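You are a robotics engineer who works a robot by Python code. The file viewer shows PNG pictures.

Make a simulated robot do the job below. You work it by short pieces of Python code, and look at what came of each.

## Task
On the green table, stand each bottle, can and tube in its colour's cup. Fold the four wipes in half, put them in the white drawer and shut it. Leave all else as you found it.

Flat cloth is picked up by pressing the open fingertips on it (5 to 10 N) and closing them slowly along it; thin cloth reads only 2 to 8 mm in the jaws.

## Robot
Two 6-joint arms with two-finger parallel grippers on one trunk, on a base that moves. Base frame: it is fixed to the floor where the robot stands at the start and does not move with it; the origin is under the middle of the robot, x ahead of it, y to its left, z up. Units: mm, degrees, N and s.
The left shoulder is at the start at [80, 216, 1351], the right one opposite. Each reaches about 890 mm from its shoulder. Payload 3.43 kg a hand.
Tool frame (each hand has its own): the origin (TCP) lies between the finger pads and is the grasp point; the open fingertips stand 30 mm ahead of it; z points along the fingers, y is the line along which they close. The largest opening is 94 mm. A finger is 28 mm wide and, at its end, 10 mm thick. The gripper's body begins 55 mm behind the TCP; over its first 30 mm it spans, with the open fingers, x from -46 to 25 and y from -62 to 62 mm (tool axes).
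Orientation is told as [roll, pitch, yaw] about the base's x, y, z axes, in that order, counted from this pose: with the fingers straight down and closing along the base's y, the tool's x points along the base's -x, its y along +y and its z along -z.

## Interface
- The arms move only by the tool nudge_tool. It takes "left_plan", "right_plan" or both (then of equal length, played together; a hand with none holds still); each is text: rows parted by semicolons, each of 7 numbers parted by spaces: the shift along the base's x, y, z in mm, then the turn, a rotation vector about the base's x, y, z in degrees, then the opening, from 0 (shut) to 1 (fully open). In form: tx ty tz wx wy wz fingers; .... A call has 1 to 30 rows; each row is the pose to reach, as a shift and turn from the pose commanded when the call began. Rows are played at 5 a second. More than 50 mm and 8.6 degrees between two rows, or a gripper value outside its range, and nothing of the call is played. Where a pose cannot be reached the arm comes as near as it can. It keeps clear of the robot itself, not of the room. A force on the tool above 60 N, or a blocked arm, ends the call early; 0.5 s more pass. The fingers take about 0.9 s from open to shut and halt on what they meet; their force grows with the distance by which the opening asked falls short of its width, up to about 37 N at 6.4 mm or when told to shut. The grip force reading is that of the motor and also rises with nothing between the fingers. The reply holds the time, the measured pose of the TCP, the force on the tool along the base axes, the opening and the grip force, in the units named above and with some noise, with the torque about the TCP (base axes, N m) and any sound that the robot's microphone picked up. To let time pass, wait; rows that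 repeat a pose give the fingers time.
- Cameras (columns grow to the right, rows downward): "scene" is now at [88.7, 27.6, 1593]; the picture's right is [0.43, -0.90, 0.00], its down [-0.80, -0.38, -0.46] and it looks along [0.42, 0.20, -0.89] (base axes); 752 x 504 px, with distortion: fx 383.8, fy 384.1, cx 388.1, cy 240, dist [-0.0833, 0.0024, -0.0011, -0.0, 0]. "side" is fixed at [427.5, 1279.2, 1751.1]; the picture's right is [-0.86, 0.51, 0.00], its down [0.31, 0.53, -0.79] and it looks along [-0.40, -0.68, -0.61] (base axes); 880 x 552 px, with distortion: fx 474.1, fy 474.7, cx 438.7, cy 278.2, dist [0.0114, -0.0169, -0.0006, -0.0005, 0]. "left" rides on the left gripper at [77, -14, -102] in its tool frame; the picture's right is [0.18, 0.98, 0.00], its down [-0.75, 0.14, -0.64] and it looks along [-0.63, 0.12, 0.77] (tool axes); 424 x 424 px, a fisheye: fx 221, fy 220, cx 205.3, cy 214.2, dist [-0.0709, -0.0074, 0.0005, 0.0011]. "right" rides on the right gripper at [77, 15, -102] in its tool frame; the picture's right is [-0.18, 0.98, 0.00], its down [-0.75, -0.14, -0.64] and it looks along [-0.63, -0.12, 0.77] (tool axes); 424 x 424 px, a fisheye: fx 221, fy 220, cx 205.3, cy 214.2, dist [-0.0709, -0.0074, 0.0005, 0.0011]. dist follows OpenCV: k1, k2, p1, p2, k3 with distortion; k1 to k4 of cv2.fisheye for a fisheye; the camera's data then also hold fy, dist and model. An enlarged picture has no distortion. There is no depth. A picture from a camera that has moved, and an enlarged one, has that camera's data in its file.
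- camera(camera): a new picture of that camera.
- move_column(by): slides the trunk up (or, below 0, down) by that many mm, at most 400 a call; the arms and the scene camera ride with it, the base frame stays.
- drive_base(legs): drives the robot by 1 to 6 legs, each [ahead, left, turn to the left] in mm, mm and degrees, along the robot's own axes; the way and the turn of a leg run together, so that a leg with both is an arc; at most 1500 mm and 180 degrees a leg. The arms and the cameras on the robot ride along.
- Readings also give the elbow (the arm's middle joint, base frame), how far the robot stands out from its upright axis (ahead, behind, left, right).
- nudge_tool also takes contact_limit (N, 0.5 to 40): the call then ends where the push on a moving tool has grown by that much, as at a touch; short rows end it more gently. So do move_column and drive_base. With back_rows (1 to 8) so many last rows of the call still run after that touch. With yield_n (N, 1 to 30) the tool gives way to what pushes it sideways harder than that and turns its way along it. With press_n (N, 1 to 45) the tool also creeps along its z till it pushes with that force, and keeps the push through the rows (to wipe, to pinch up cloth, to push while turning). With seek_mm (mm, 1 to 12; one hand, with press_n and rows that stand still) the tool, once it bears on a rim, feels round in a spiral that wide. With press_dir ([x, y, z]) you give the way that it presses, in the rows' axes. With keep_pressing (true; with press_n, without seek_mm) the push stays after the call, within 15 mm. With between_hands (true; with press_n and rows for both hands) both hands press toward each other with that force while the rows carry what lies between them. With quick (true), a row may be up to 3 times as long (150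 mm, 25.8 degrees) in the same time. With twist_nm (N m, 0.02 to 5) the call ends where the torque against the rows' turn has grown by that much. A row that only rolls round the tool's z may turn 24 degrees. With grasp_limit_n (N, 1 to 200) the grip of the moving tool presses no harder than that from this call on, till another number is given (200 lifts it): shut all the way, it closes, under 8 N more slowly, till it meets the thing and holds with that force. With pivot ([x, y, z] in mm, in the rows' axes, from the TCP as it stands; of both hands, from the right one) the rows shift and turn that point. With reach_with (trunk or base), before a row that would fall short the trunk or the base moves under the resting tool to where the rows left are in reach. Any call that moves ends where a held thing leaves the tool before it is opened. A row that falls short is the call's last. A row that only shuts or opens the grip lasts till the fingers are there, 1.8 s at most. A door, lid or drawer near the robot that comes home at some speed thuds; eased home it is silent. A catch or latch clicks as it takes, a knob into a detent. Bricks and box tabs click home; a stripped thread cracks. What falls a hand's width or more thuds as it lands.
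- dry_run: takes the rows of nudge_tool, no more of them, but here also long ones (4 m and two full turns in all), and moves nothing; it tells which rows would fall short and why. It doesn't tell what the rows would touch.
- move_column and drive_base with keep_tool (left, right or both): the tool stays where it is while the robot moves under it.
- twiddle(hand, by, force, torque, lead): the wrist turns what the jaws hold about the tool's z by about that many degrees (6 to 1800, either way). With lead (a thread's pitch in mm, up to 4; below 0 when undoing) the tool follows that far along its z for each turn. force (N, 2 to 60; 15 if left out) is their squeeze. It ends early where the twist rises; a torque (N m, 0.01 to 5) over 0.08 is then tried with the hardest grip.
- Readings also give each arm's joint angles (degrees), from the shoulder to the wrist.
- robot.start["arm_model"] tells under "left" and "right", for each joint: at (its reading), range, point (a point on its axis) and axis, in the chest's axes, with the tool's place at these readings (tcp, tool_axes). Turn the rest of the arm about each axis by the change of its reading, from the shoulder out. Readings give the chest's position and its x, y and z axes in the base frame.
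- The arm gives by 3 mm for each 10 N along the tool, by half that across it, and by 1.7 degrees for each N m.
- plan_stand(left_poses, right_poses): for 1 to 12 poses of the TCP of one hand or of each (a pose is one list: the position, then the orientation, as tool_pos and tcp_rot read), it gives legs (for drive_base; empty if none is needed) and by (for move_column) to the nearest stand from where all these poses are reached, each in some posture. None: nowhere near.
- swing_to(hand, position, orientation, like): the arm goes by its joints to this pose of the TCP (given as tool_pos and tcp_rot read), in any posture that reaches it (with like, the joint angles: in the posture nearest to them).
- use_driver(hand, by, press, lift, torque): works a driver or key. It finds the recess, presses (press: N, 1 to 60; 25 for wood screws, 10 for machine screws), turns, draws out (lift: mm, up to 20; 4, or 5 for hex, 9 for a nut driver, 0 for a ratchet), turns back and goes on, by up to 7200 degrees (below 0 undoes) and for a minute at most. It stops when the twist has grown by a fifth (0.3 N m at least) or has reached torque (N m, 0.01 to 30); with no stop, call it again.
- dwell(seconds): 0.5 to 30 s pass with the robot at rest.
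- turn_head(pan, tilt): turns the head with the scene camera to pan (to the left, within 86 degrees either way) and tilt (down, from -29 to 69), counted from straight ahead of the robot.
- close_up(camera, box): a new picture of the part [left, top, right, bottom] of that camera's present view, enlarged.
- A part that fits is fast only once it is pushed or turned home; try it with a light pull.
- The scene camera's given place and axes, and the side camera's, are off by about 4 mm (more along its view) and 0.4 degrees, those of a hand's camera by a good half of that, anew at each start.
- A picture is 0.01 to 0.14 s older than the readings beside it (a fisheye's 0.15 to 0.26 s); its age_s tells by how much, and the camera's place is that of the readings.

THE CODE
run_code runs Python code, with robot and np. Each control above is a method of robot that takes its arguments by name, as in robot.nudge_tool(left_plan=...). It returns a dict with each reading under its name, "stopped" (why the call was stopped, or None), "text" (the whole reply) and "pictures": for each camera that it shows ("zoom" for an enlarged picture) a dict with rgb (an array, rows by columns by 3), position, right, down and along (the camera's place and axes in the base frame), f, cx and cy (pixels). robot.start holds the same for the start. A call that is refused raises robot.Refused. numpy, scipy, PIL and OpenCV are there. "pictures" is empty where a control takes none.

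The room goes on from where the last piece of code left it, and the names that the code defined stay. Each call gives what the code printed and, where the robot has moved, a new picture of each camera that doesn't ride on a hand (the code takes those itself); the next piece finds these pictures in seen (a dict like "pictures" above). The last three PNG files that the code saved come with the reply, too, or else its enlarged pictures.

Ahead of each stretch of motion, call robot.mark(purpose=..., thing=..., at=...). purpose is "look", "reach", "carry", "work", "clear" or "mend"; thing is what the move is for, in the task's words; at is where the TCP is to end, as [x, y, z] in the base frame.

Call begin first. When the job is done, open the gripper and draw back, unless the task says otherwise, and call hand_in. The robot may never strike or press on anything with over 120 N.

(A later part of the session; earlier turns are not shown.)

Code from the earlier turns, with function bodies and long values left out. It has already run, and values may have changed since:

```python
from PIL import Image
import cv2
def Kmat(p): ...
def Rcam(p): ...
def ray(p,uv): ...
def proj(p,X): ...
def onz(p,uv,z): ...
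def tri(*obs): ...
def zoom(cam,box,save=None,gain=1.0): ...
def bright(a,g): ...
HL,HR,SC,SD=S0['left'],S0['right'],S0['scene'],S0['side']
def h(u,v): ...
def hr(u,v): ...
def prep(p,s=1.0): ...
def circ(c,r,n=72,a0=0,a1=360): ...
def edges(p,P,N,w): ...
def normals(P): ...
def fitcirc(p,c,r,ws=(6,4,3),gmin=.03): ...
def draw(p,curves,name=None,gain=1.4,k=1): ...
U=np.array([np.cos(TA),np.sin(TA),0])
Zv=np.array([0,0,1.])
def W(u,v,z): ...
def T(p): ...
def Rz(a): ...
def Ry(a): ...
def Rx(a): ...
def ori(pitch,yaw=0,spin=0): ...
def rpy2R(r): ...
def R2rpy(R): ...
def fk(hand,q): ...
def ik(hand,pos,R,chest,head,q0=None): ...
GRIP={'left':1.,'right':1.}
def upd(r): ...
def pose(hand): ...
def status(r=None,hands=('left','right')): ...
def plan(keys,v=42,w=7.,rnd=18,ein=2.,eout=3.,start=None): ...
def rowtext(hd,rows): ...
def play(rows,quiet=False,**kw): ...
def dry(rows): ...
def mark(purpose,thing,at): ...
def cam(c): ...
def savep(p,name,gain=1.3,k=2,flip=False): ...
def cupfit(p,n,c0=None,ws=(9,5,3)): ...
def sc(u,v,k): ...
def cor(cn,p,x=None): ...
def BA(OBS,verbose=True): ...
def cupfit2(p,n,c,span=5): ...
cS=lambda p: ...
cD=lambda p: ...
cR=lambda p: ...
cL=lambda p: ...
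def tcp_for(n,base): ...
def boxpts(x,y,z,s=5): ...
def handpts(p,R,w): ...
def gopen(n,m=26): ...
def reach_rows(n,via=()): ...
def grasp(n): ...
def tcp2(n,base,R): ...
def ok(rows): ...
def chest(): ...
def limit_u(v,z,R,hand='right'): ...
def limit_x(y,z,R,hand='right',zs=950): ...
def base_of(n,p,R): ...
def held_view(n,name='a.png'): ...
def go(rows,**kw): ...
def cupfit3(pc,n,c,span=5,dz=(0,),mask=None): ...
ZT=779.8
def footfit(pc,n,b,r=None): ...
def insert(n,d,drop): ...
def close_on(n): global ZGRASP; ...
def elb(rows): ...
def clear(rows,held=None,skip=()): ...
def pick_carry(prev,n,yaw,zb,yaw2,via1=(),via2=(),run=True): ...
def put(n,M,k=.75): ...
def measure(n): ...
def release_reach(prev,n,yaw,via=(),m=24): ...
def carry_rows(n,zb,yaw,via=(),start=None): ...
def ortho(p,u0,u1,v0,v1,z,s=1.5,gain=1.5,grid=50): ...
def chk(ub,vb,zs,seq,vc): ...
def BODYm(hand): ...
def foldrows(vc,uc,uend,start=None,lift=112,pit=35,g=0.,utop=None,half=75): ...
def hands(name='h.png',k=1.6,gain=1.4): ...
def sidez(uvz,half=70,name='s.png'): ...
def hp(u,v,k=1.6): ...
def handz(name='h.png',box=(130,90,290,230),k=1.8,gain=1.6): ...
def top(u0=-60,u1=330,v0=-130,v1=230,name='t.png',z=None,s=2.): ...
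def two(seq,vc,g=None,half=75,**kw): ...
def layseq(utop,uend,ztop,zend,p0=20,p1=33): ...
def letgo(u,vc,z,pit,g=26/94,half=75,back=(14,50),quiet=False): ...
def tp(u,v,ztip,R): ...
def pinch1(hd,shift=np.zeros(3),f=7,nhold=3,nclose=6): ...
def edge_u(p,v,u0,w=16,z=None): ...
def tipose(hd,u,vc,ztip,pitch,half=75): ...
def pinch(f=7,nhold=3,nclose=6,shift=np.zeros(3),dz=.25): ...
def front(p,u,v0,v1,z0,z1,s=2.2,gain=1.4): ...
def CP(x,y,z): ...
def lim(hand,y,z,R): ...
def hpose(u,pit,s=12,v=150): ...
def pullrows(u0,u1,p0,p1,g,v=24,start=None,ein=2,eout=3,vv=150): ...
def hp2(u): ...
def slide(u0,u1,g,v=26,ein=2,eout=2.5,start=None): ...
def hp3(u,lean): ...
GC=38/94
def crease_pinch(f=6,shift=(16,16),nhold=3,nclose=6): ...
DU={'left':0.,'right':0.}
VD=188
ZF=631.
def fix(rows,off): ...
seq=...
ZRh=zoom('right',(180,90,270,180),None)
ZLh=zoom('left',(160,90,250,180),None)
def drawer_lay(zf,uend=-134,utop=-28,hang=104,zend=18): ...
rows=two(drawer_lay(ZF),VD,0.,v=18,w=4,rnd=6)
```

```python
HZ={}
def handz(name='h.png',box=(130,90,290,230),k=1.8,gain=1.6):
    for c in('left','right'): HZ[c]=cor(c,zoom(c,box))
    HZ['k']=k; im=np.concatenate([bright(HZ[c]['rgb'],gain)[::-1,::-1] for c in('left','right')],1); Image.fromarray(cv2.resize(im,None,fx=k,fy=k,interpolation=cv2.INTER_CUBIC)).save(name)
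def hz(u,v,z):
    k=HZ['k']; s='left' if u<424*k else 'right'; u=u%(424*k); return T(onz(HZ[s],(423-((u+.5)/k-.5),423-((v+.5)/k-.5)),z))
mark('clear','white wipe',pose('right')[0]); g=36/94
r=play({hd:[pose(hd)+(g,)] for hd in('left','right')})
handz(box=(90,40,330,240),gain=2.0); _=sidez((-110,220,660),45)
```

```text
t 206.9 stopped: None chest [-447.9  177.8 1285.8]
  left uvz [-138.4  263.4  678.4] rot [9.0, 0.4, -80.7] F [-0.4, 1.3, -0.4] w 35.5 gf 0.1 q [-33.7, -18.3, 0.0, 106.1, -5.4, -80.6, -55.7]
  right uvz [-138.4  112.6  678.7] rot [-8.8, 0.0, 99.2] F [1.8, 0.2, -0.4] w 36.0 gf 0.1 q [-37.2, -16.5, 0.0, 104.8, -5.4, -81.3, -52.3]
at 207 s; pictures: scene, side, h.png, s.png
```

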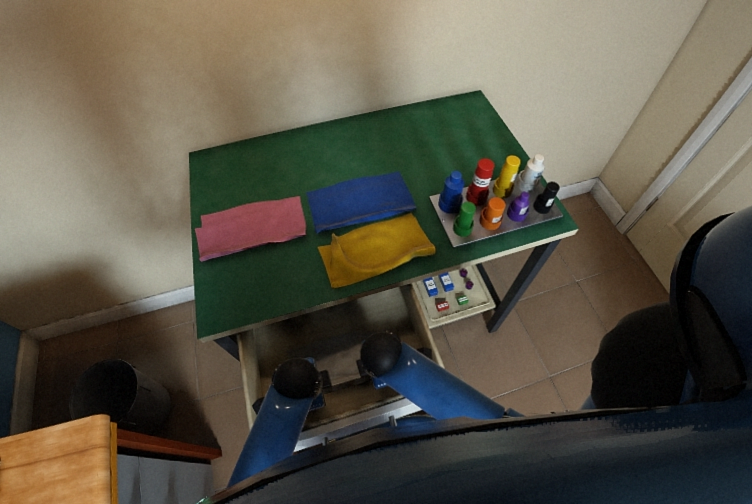

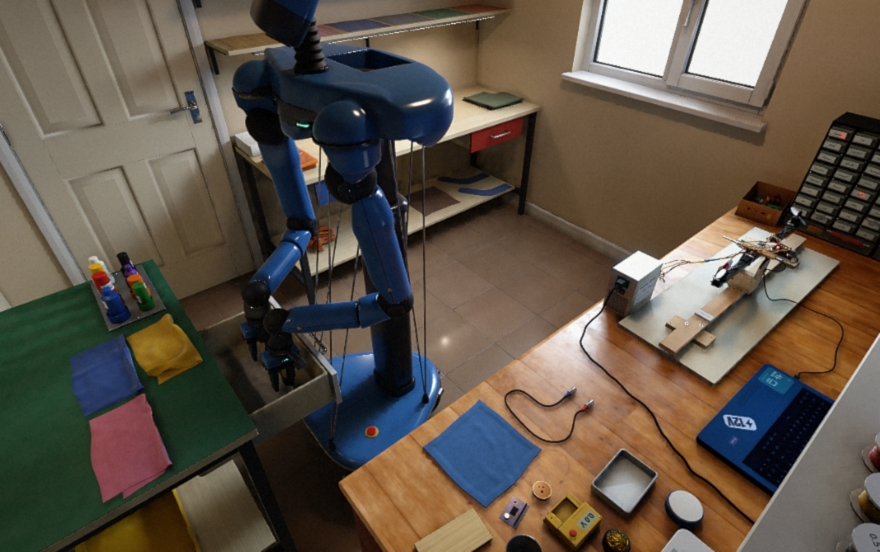

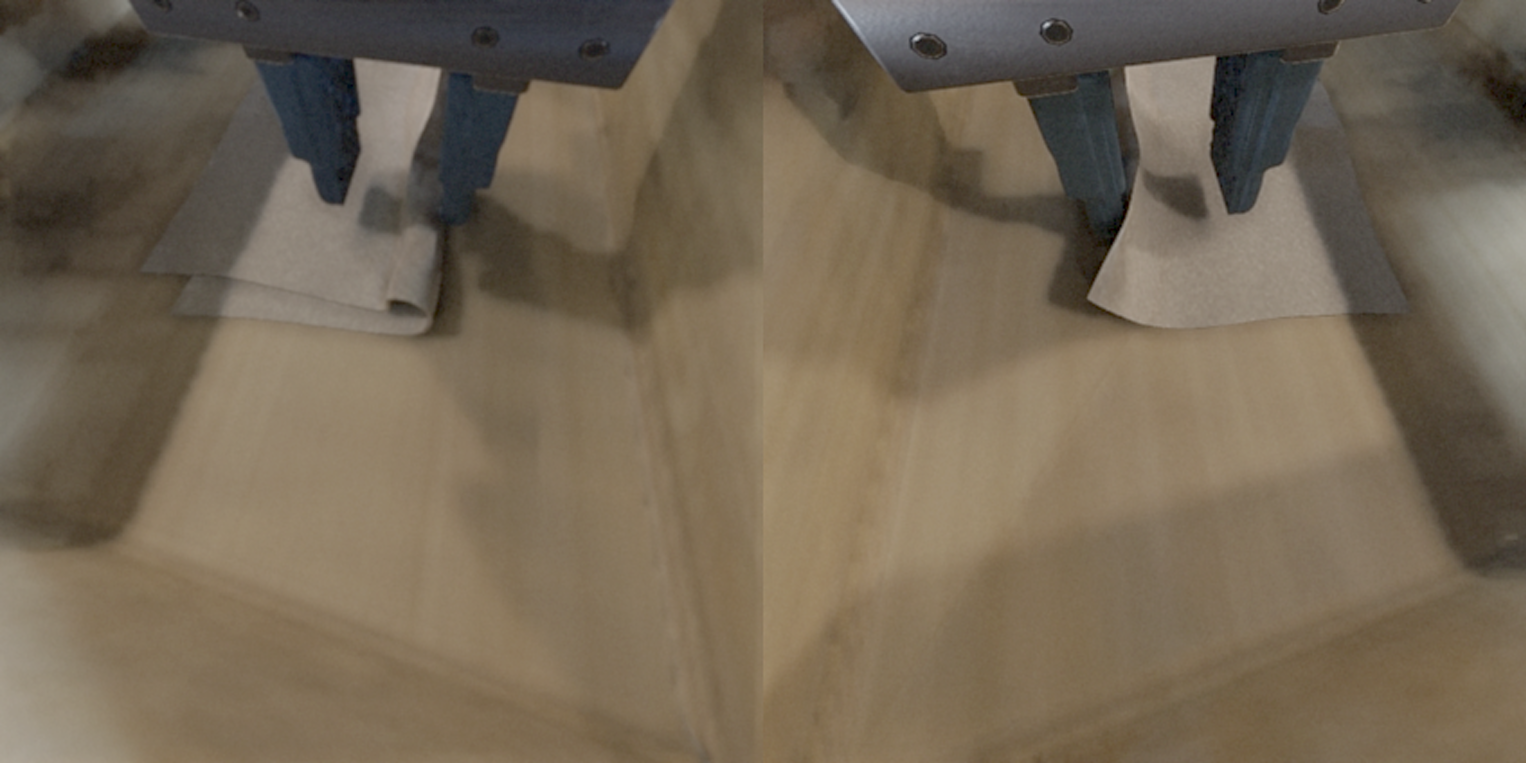

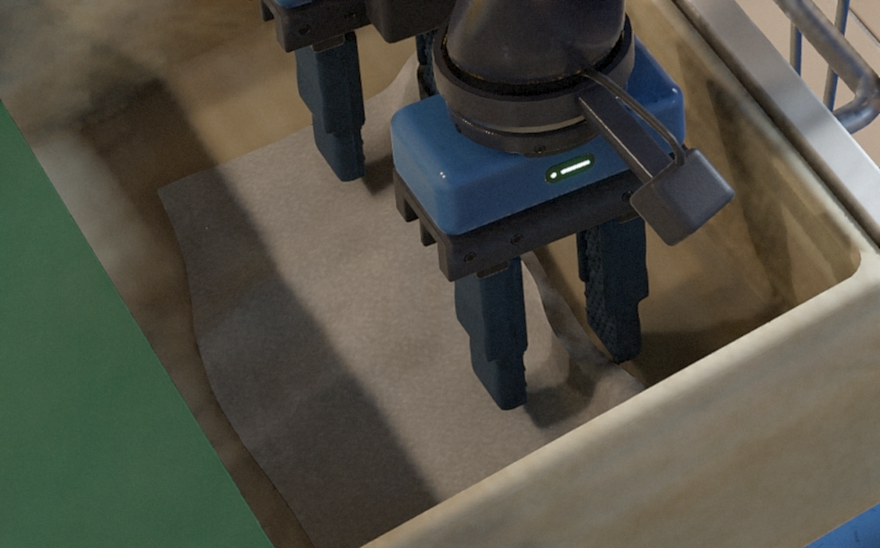

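```python
k=1.8; q=(423-((1408-763.2+.5)/k-.5),423-((311+.5)/k-.5)); x,e=tri((HZ['right'],q),(cD(_),(158,190))); print('top right corner',T(x),e)
print('top left',hz(141,270,x[2]),'bottom left',hz(173,315,x[2]-2),'crease left',hz(428,330,x[2]+2),'crease right',hz(1088,298,x[2]+10))
TY=top(-30,330,-130,210,s=2.6); zs_=sidez((90,40,790),55)
```

```text
top right corner [-50.5  59.7 635.5] [1.7 1.7]
top left [-26.4 305.8 635.5] bottom left [-50.1 319.3 633.5] crease left [-148.5  310.5  637.5] crease right [-164.9   77.2  645.5]
at 207 s; pictures: t.png, s.png
```

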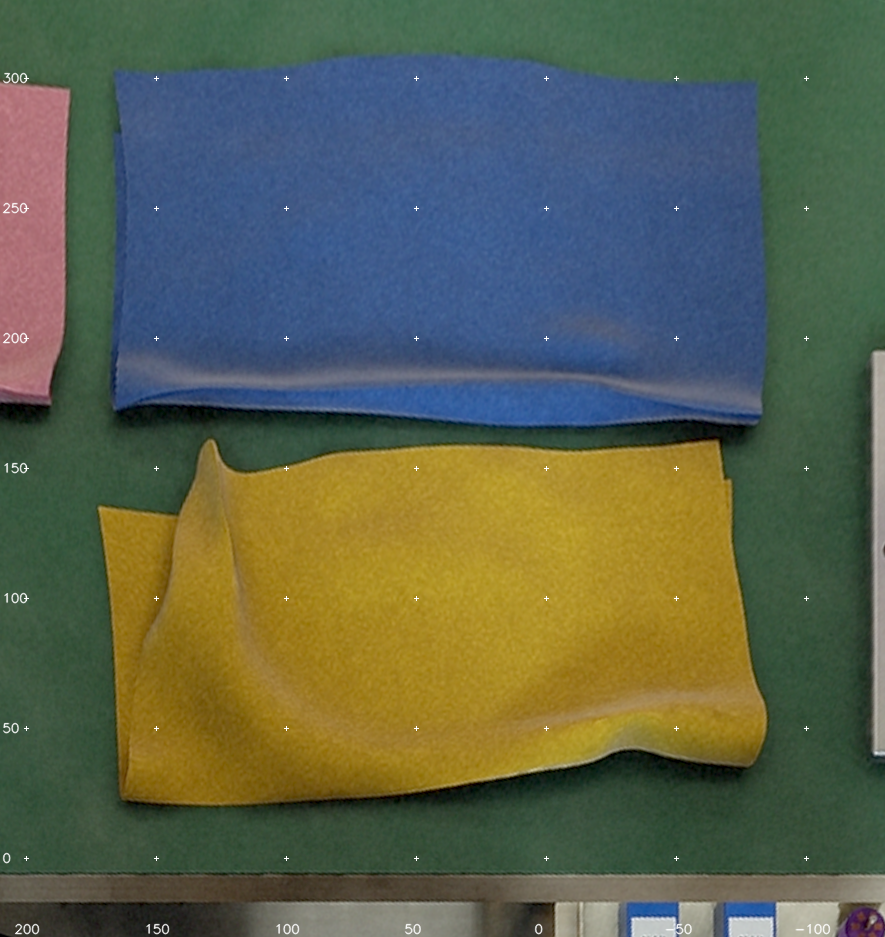

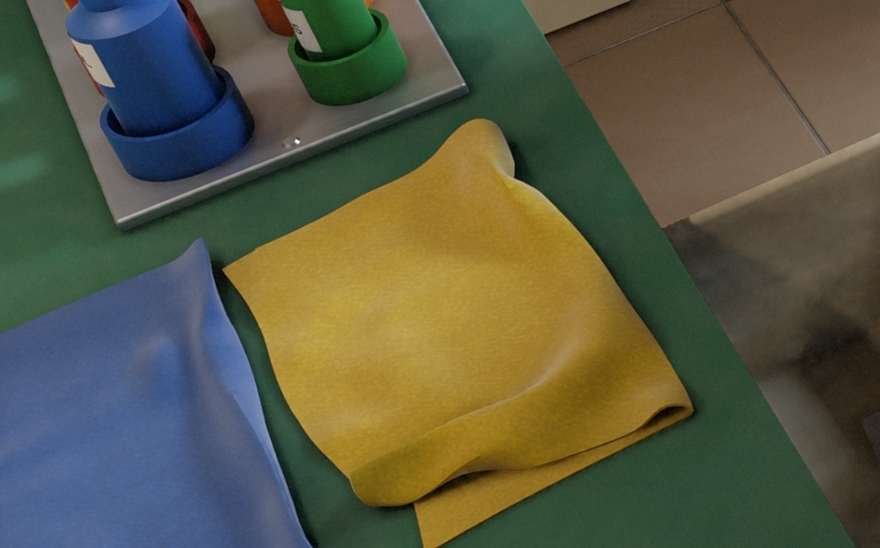

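```python
ZF=632.5
def to_crease(uc,vc,du,ztip=ZT+12,g=GC,over=()):
    global DU
    DU={'left':0.,'right':0.}
    k1={hd:[tipose(hd,-132,VD,ZF+70,9)+(g,),tipose(hd,-85,VD+(vc-VD)*.25,ZT-5,13)+(g,)] for hd in('left','right')}
    DU={'left':du,'right':-du}
    for hd in k1: k1[hd]+=[tipose(hd,-15,VD+(vc-VD)*.8,ZT+44,13)+(g,)]+[tipose(hd,*o)+(g,) for o in over]+[tipose(hd,uc-4,vc,ztip+22,6)+(g,),tipose(hd,uc,vc,ztip,3)+(g,)]
    rows=plan(k1,v=36,rnd=13,eout=3.5)
    print(len(rows['left']),[tuple(int(x) for x in T(a+30*b[:,2])) for a,b,c in rows['right']],clear(rows['right']))
    return rows
rows=to_crease(38.5,43,-4.5,ztip=ZT+14)
mark('reach','yellow wipe',rows['right'][-1][0]); r=go(rows)
handz(gain=1.3); _t=top(-260,60,-20,400,z=ZF+3,s=2.2)
```

```text
13 [(-133, 112, 658), (-132, 112, 684), (-123, 106, 714), (-106, 93, 740), (-89, 79, 766), (-69, 60, 784), (-48, 38, 798), (-27, 15, 812), (-4, -5, 821), (20, -21, 818), (36, -30, 810), (41, -31, 798), (42, -31, 793)] (46.0, 'green', 36)
t 210.0 stopped: None chest [-447.7  177.8 1285.8]
  left uvz [ 32.5 118.  824. ] rot [3.1, -0.3, -80.7] F [-0.1, -0.1, 0.1] w 38.4 gf 0.1 q [-35.2, 20.9, 0.0, 88.1, -1.6, -106.3, -55.2]
  right uvz [ 41.3 -31.9 824.2] rot [-3.1, 0.1, 99.7] F [0.3, 1.2, 0.3] w 38.9 gf 0.1 q [-0.9, 9.0, 0.0, 105.1, -0.2, -111.0, -89.6]
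at 210 s; pictures: scene, side, h.png, t.png
```

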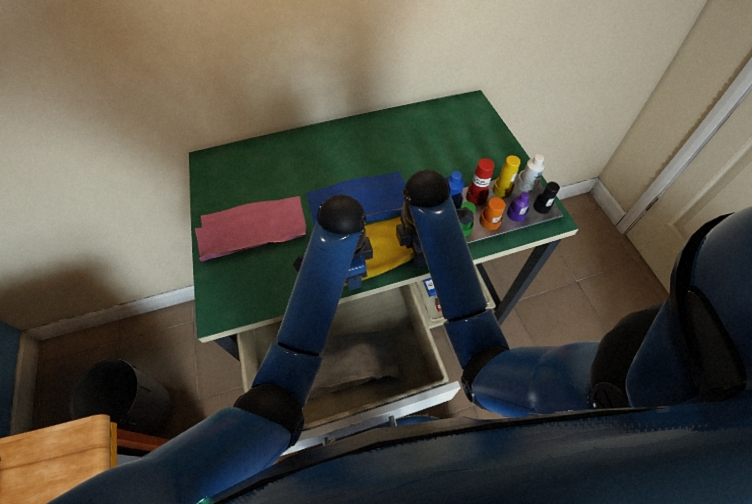

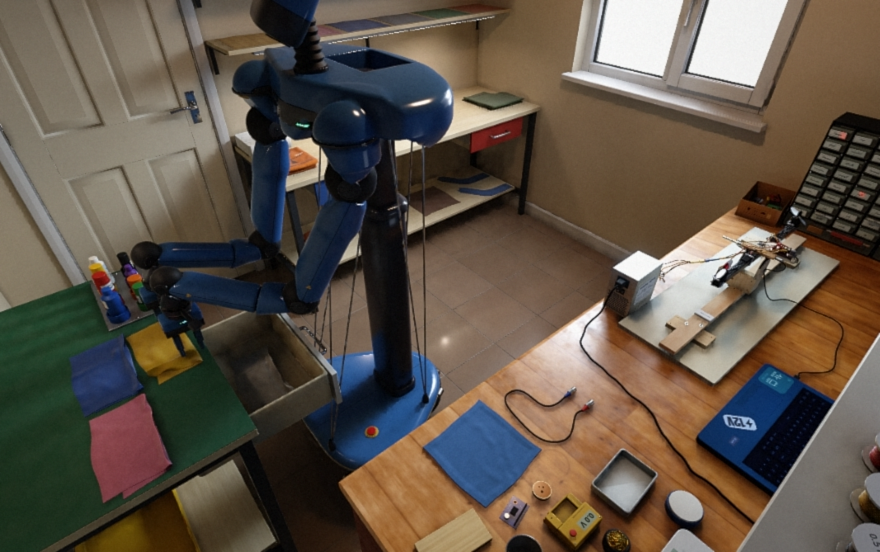

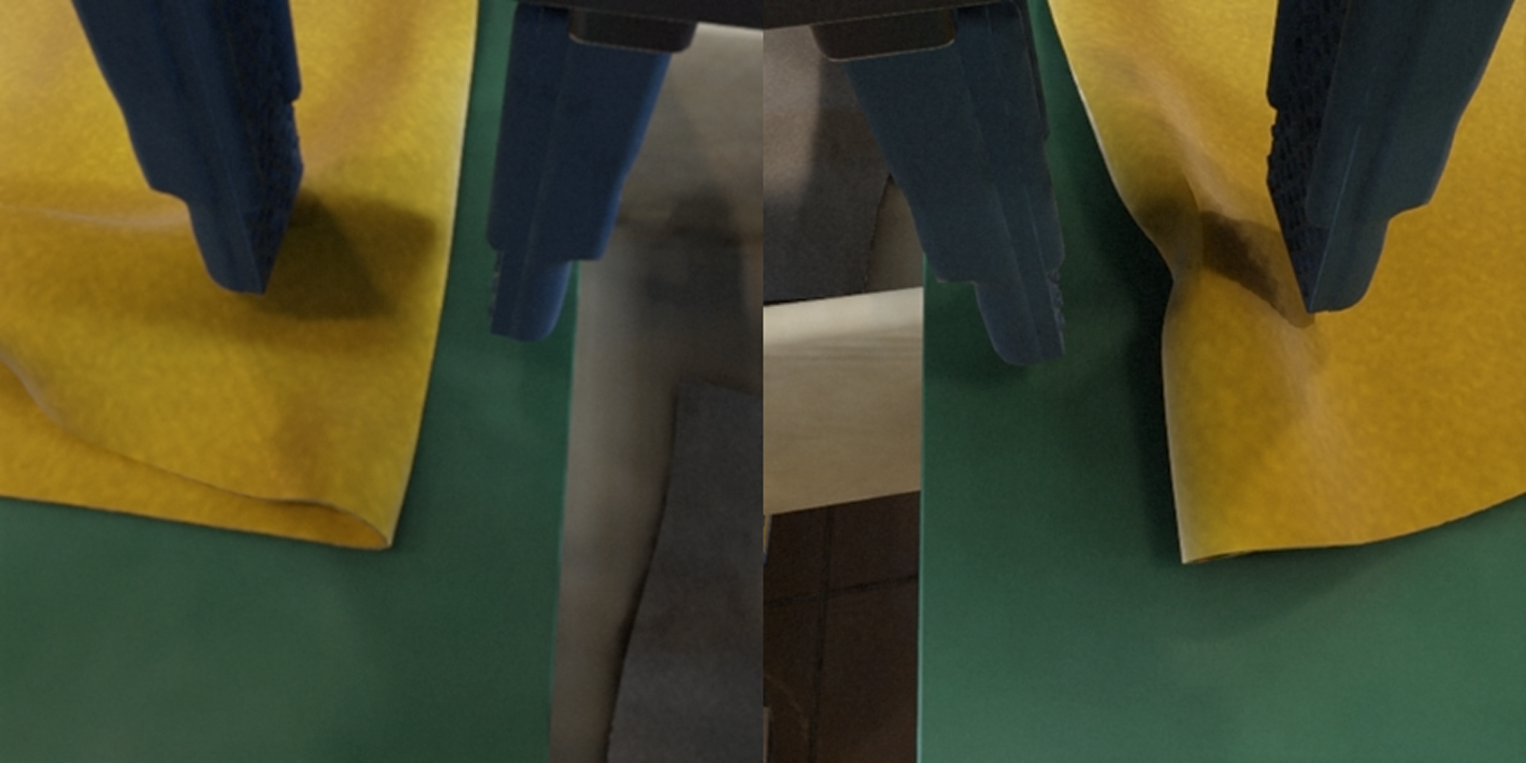

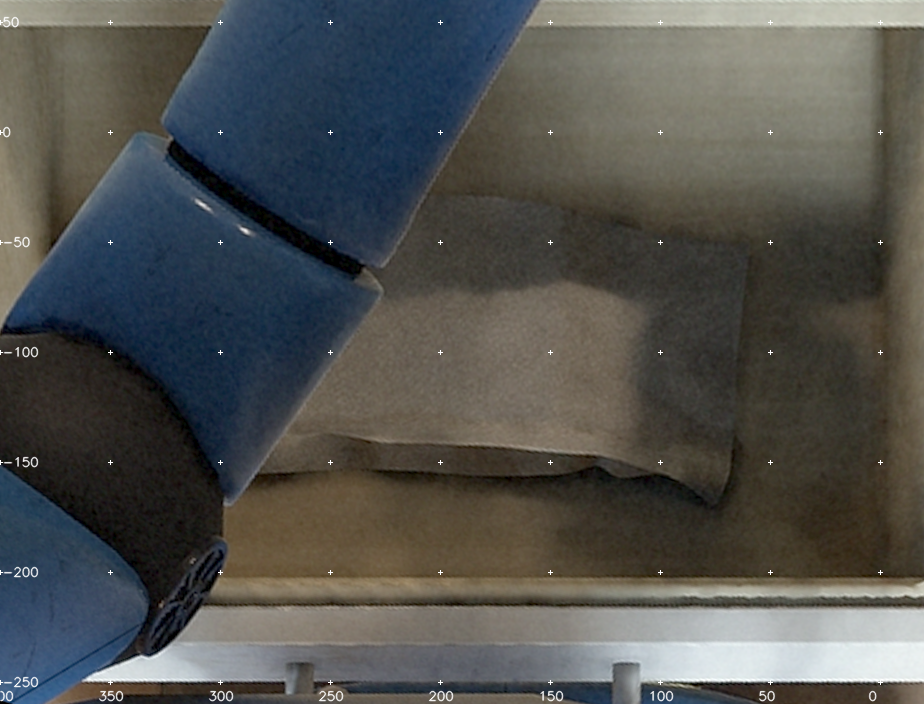

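```python
mark('reach','yellow wipe',pose('right')[0]-Zv*12+U*16); r=crease_pinch(nhold=4)
handz('a.png',gain=1.3)
assert max(r['left_grip_width'],r['right_grip_width'])<11 and not r['stopped']
DU={'left':-2.,'right':2.}
seq=[(54,ZT+55,12,0,43),(50,ZT+112,23,0,45),(10,ZT+118,25,0,95)]
rows=fix(two(seq,43,0.,v=27,w=5,rnd=14),Zv*2-U*2); print(len(rows['left']),clear(rows['right']))
mark('carry','yellow wipe',tipose('right',-134,VD,ZF+28,9)[0]); r=go(rows)
handz(box=(120,40,300,220),gain=1.3); _=sidez((10,130,840),55)
```

```text
t 213.1 stopped: None chest [-450.4  178.1 1285.8]
  left uvz [ 46.3 116.  811.8] rot [2.7, -0.3, -81.0] F [-5.0, -3.0, 5.4] w 2.4 gf 37.7 q [-34.2, 23.0, 0.0, 82.4, -1.2, -103.1, -56.3]
  right uvz [ 55.9 -30.7 812.7] rot [-2.8, 0.0, 99.7] F [-3.8, 3.2, 6.9] w 8.2 gf 18.6 q [-0.9, 11.1, 0.0, 99.9, 0.0, -108.3, -89.5]
10 (38.9, 'green', 0)
t 215.6 stopped: None chest [-447.5  177.8 1285.8]
  left uvz [ -3.7 171.6 922.8] rot [25.3, -0.1, -80.8] F [1.5, -2.4, 0.4] w 2.2 gf 37.0 q [-38.7, 8.1, 0.0, 122.0, -16.3, -109.1, -59.6]
  right uvz [ -0.6  19.5 924.2] rot [-25.2, -0.2, 99.2] F [-0.7, 2.8, -0.6] w 6.2 gf 11.8 q [-11.5, -1.7, 0.0, 134.2, -4.9, -107.7, -81.0]
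at 217 s; pictures: scene, side, a.png, h.png, s.png
```

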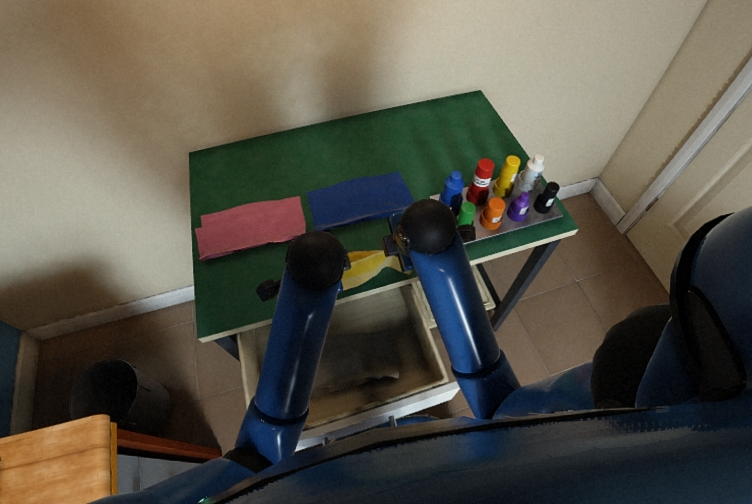

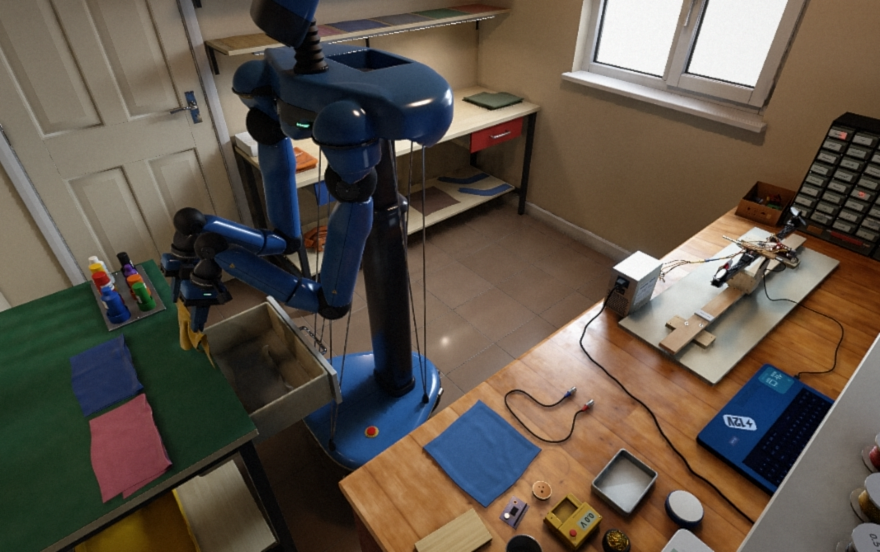

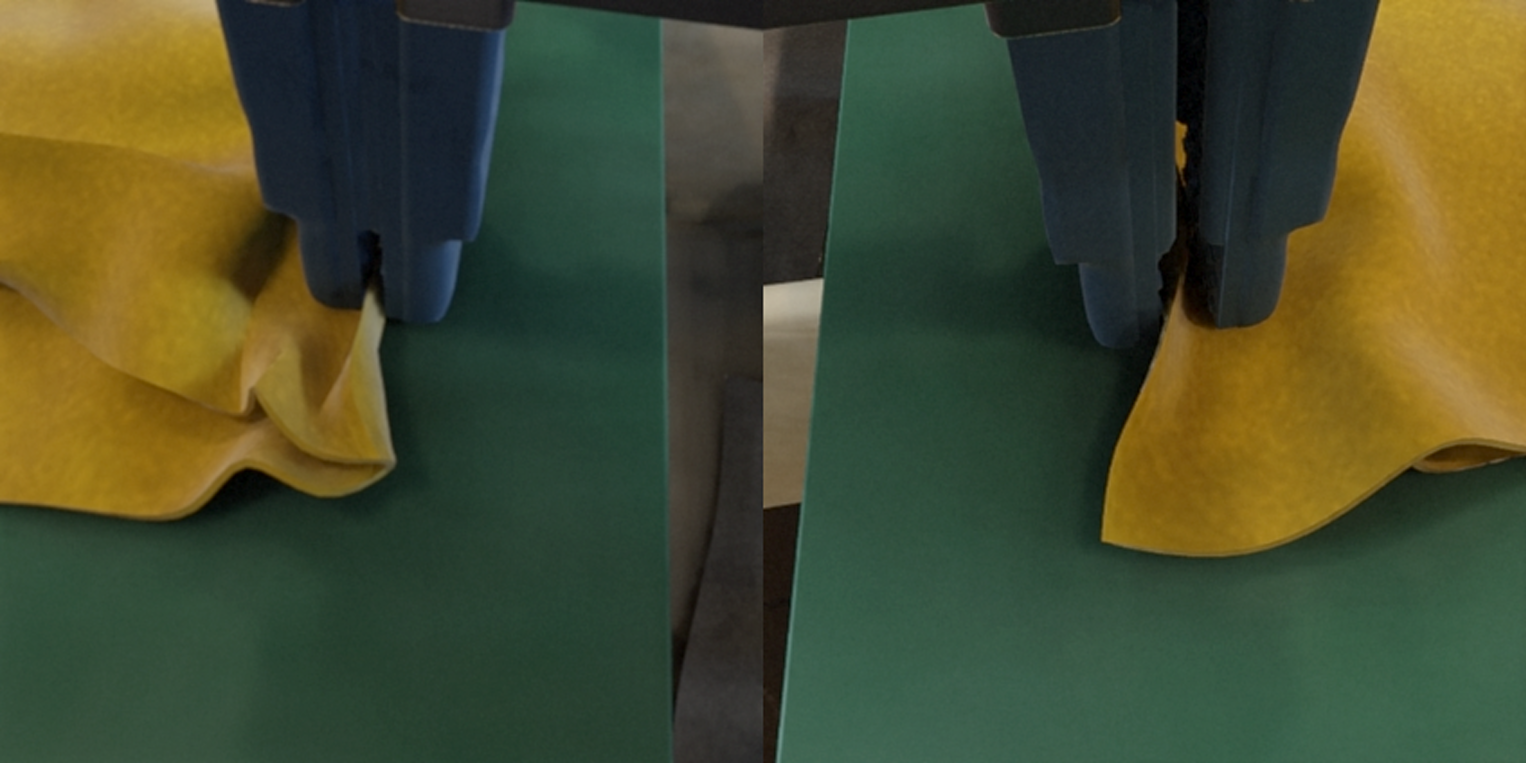

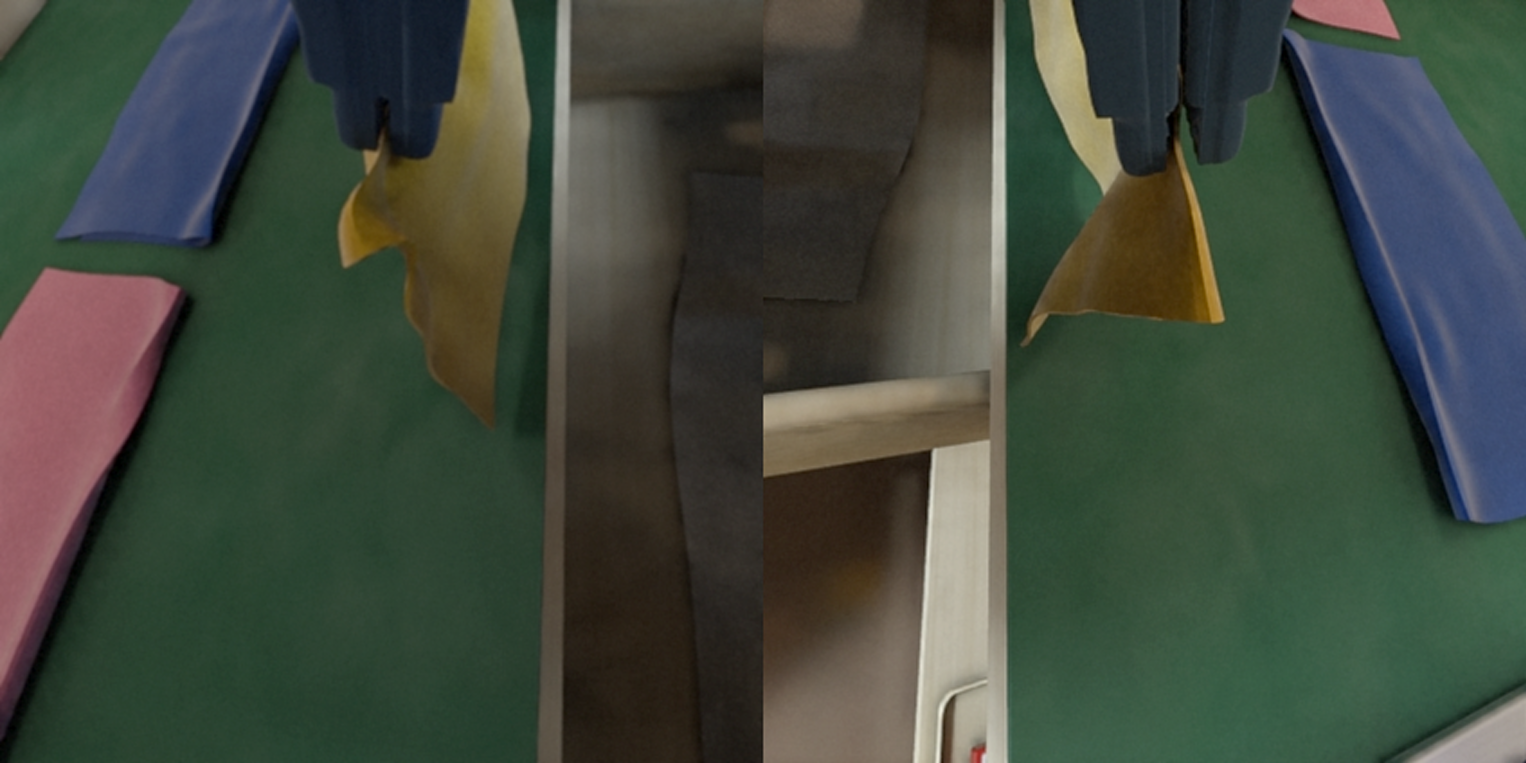

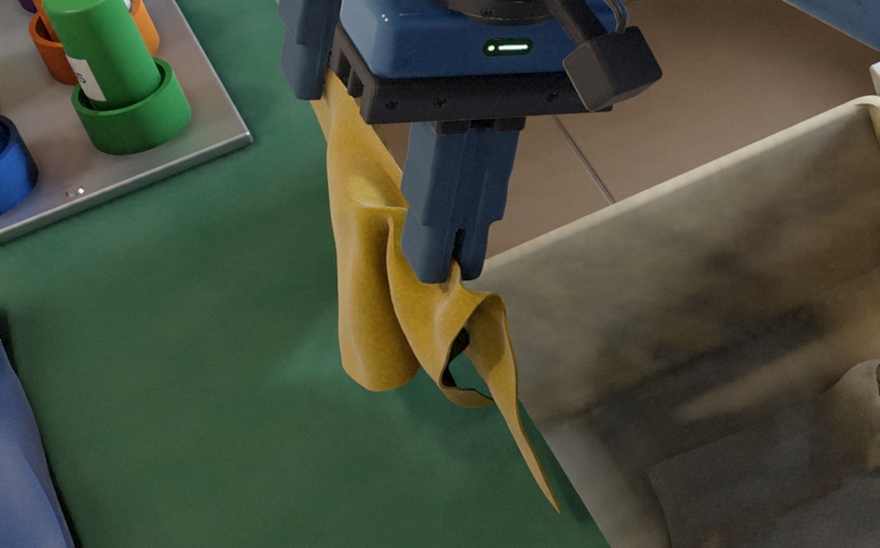

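```python
c=proj(cD(SD),W(22,185,835)); _=zoom('side',[c[0]-30,c[1]-28,c[0]+30,c[1]+28],'a.png',1.7)
savep(zoom('left',(150,70,250,190)),'b.png',flip=True,gain=1.6)
_=zoom('scene',[325,235,415,300],'c.png',1.5)
```

```text
at 217 s; pictures: a.png, b.png, c.png
```

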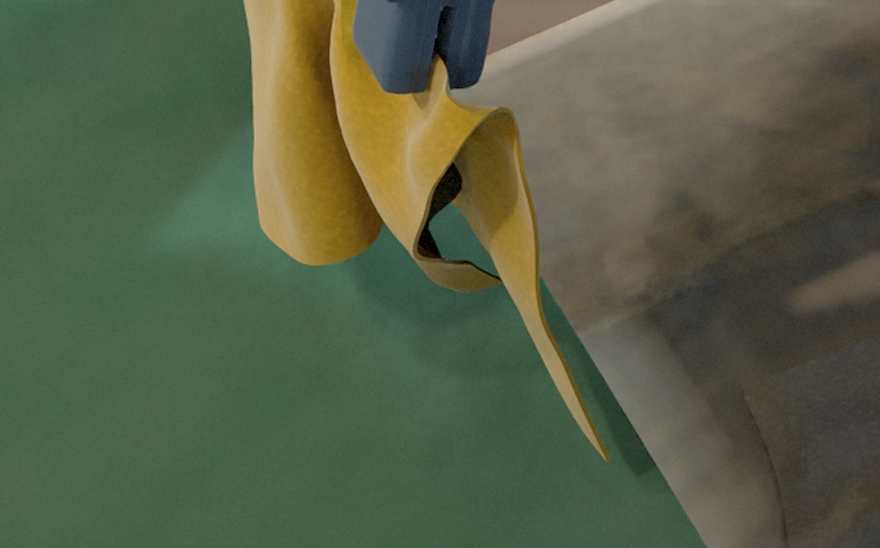

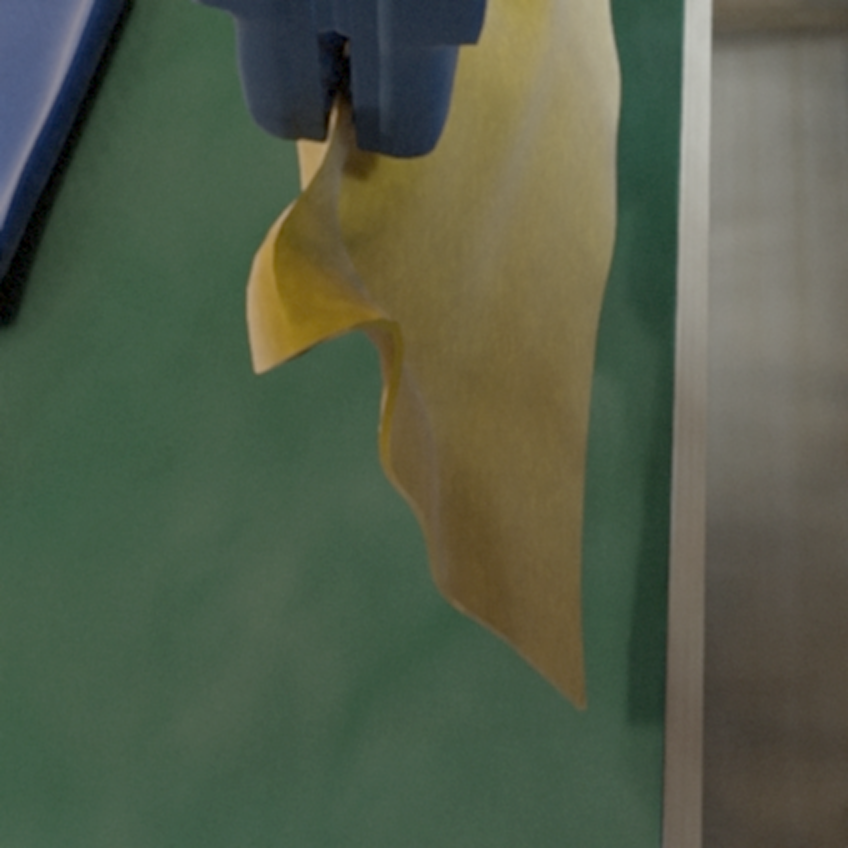

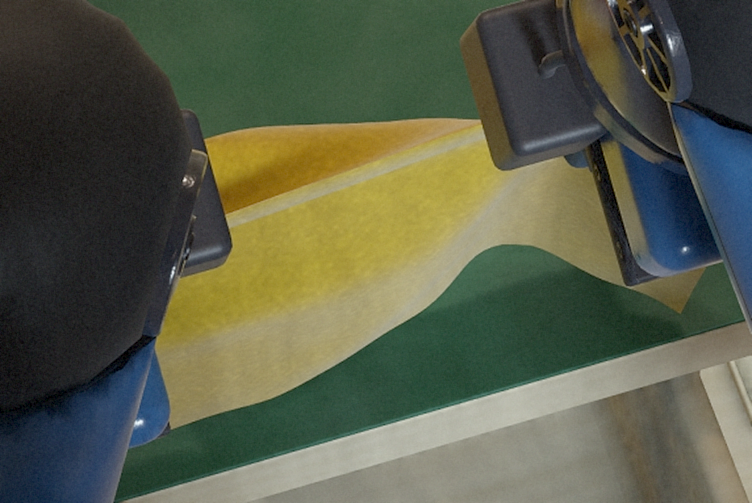

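```python
import inspect
s=robot.camera(camera='scene'); d=robot.camera(camera='side')
from PIL import Image
Image.fromarray(s['pictures']['scene']['rgb']).save('a.png'); Image.fromarray(d['pictures']['side']['rgb']).save('b.png')
print(s['text'])
```

```text
taken
at 217 s; pictures: a.png, b.png
```

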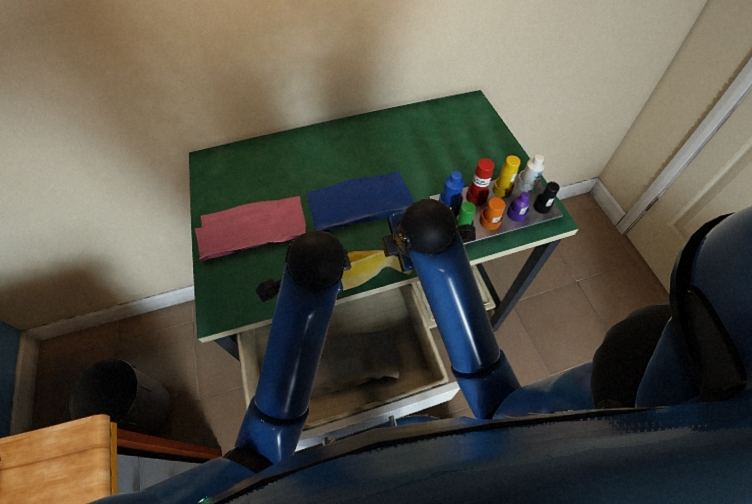

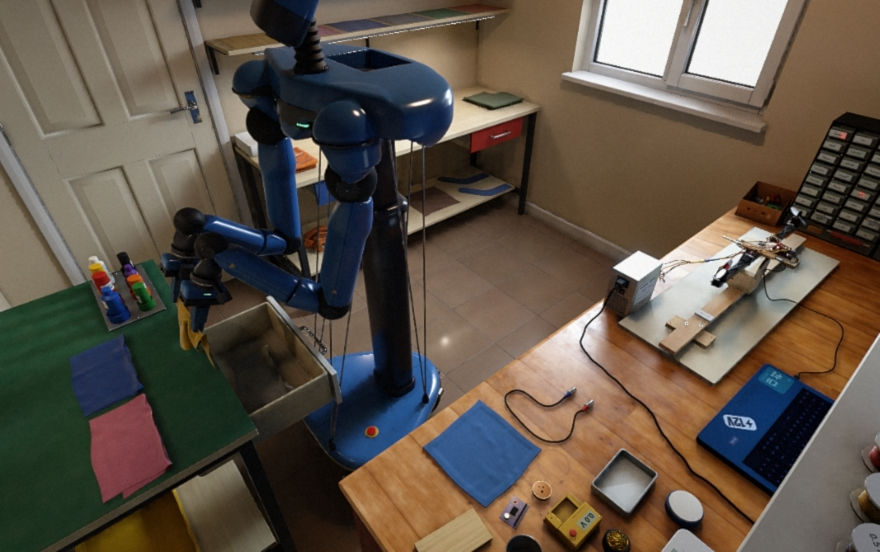

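```python
zoom('side',(150,280,250,370),'s.png',1.6)
hands('h.png',k=2,gain=1.6)
zoom('scene',(300,215,440,320),'z.png',1.4)
for hd in('left','right'): print(hd,T(pose(hd)[0]),GRIP[hd])
```

```text
left [ -3.7 171.6 922.8] 0.0
right [ -0.6  19.5 924.2] 0.0
at 217 s; pictures: s.png, h.png, z.png
```

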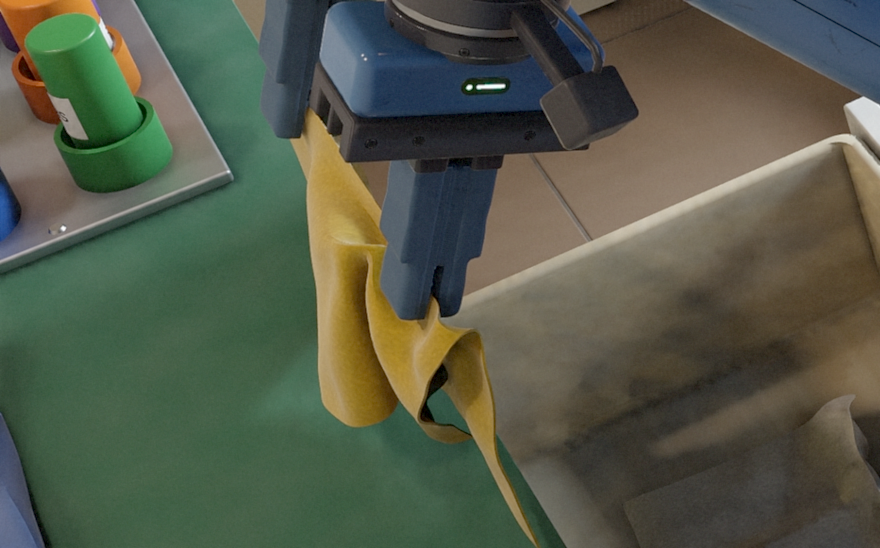

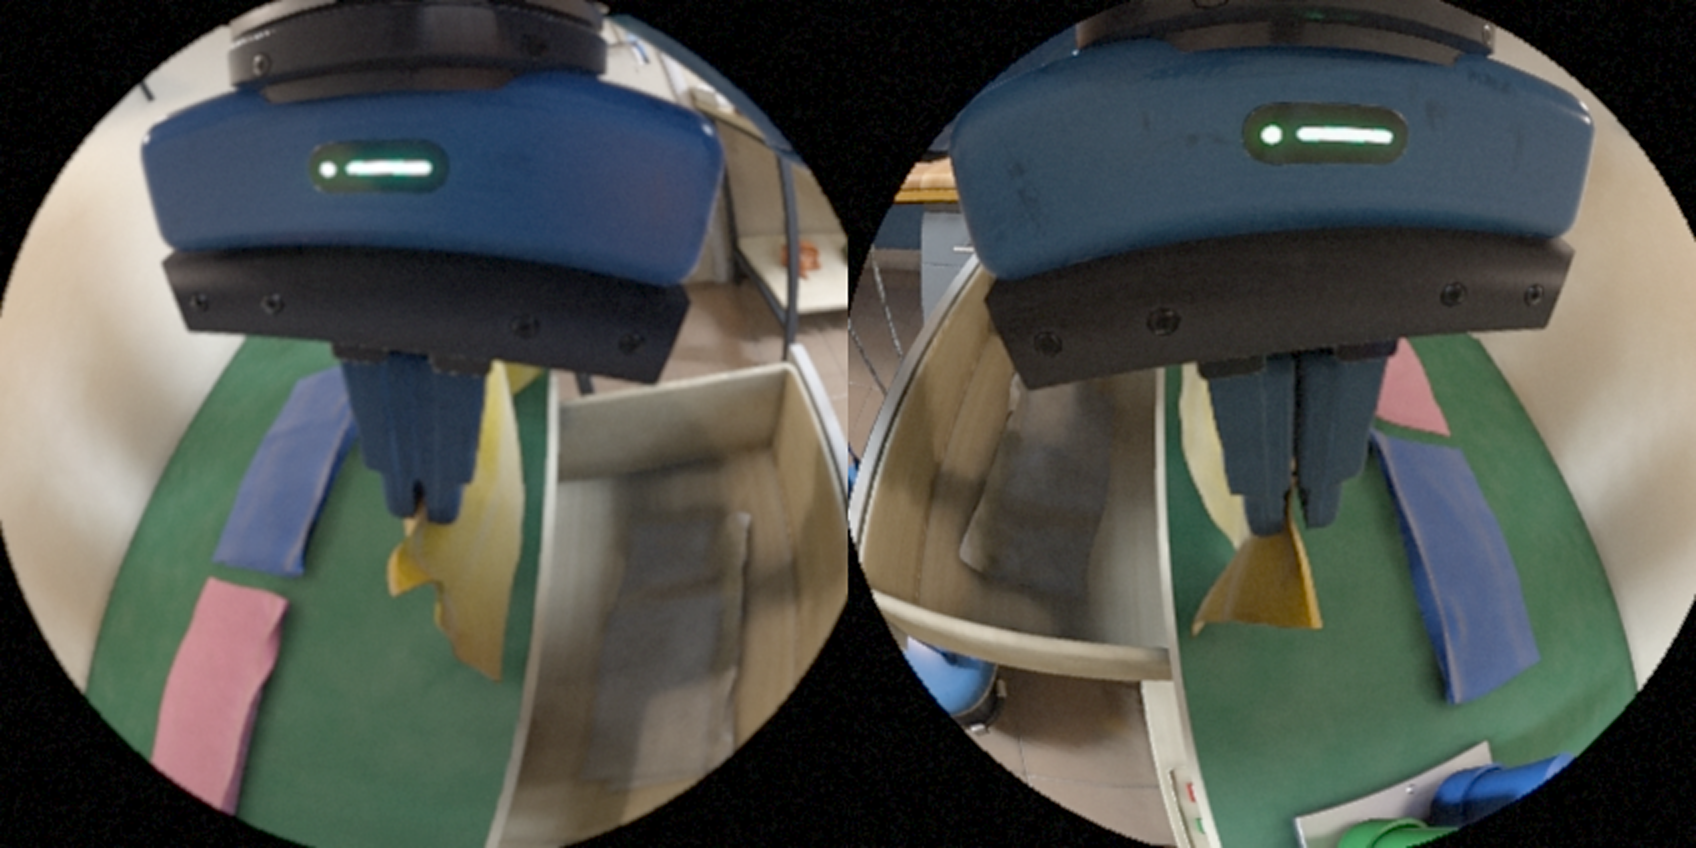

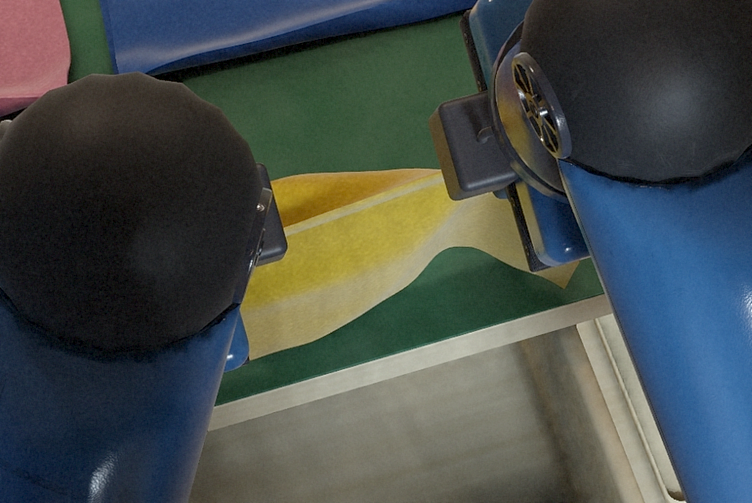

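```python
zoom('side',(180,320,220,372),'s.png',2.2)
p=zoom('left',(160,70,260,180)); im=bright(p['rgb'],1.8)[::-1,::-1]; Image.fromarray(cv2.resize(im,None,fx=2,fy=2,interpolation=cv2.INTER_CUBIC)).save('h.png')
```

```text
at 217 s; pictures: s.png, h.png
```

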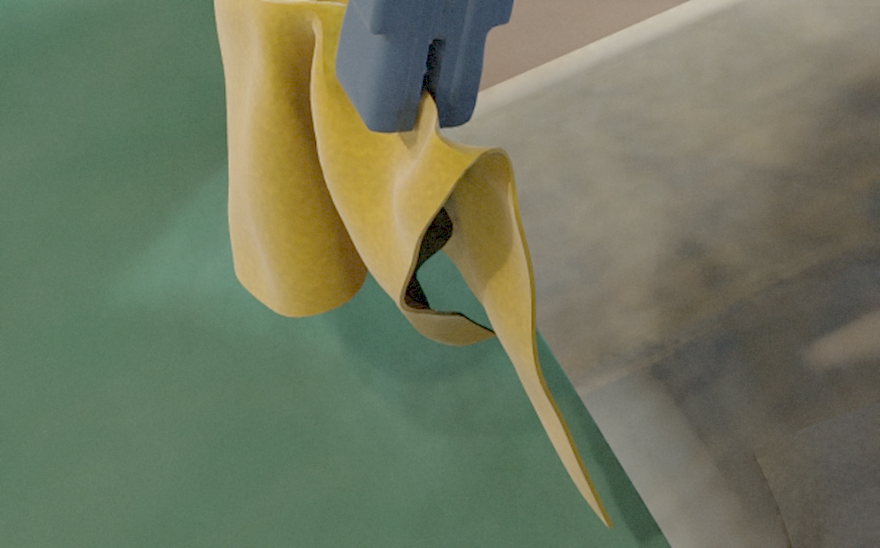

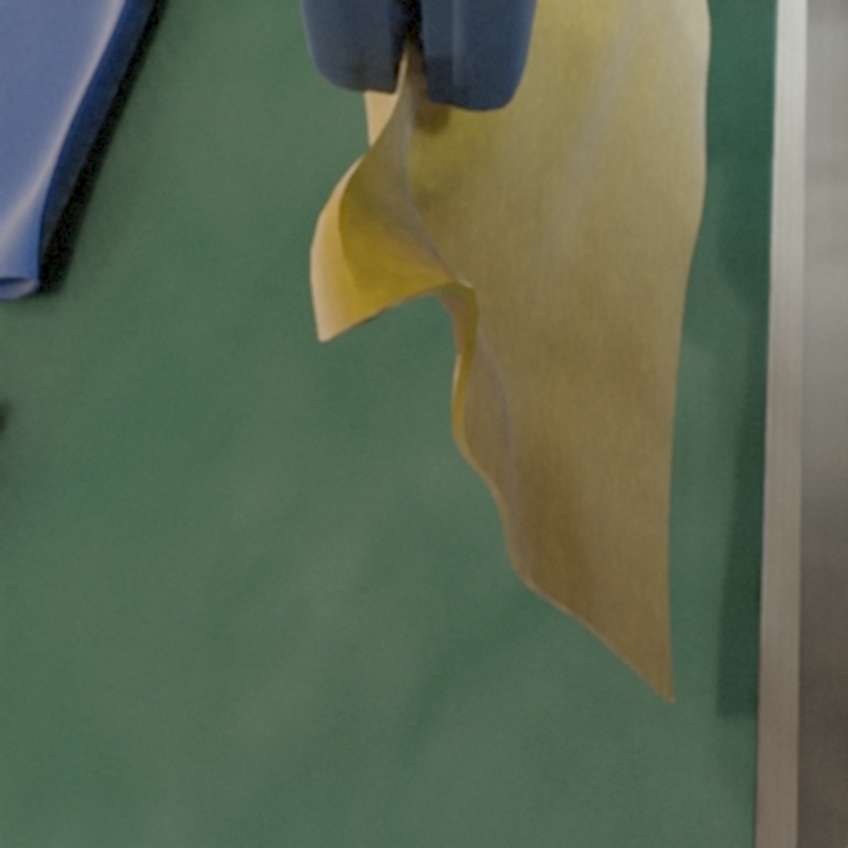

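```python
DU={'left':0.,'right':0.}
rows=two([(-20,ZT+114,25,0,135),(-52,ZT+88,23,0,VD)],VD,0.,v=30,w=5,rnd=10,eout=2)
print(len(rows['left']),ok(rows)[0],clear(rows['right']))
st={hd:rows[hd][-1] for hd in rows}
sh={hd:[(st[hd][0]+U*du+Zv*dz,st[hd][1],0.) for du,dz in[(-14,-38),(8,4),(-14,-38),(8,4),(-14,-38),(0,-4),(0,-4),(0,-4)]] for hd in rows}
allr={hd:rows[hd]+sh[hd] for hd in rows}
print(ok(allr))
```

```text
6 True (172.1, 'green', 0)
(True, 'every row is in reach')
at 217 s; pictures: scene, side
```

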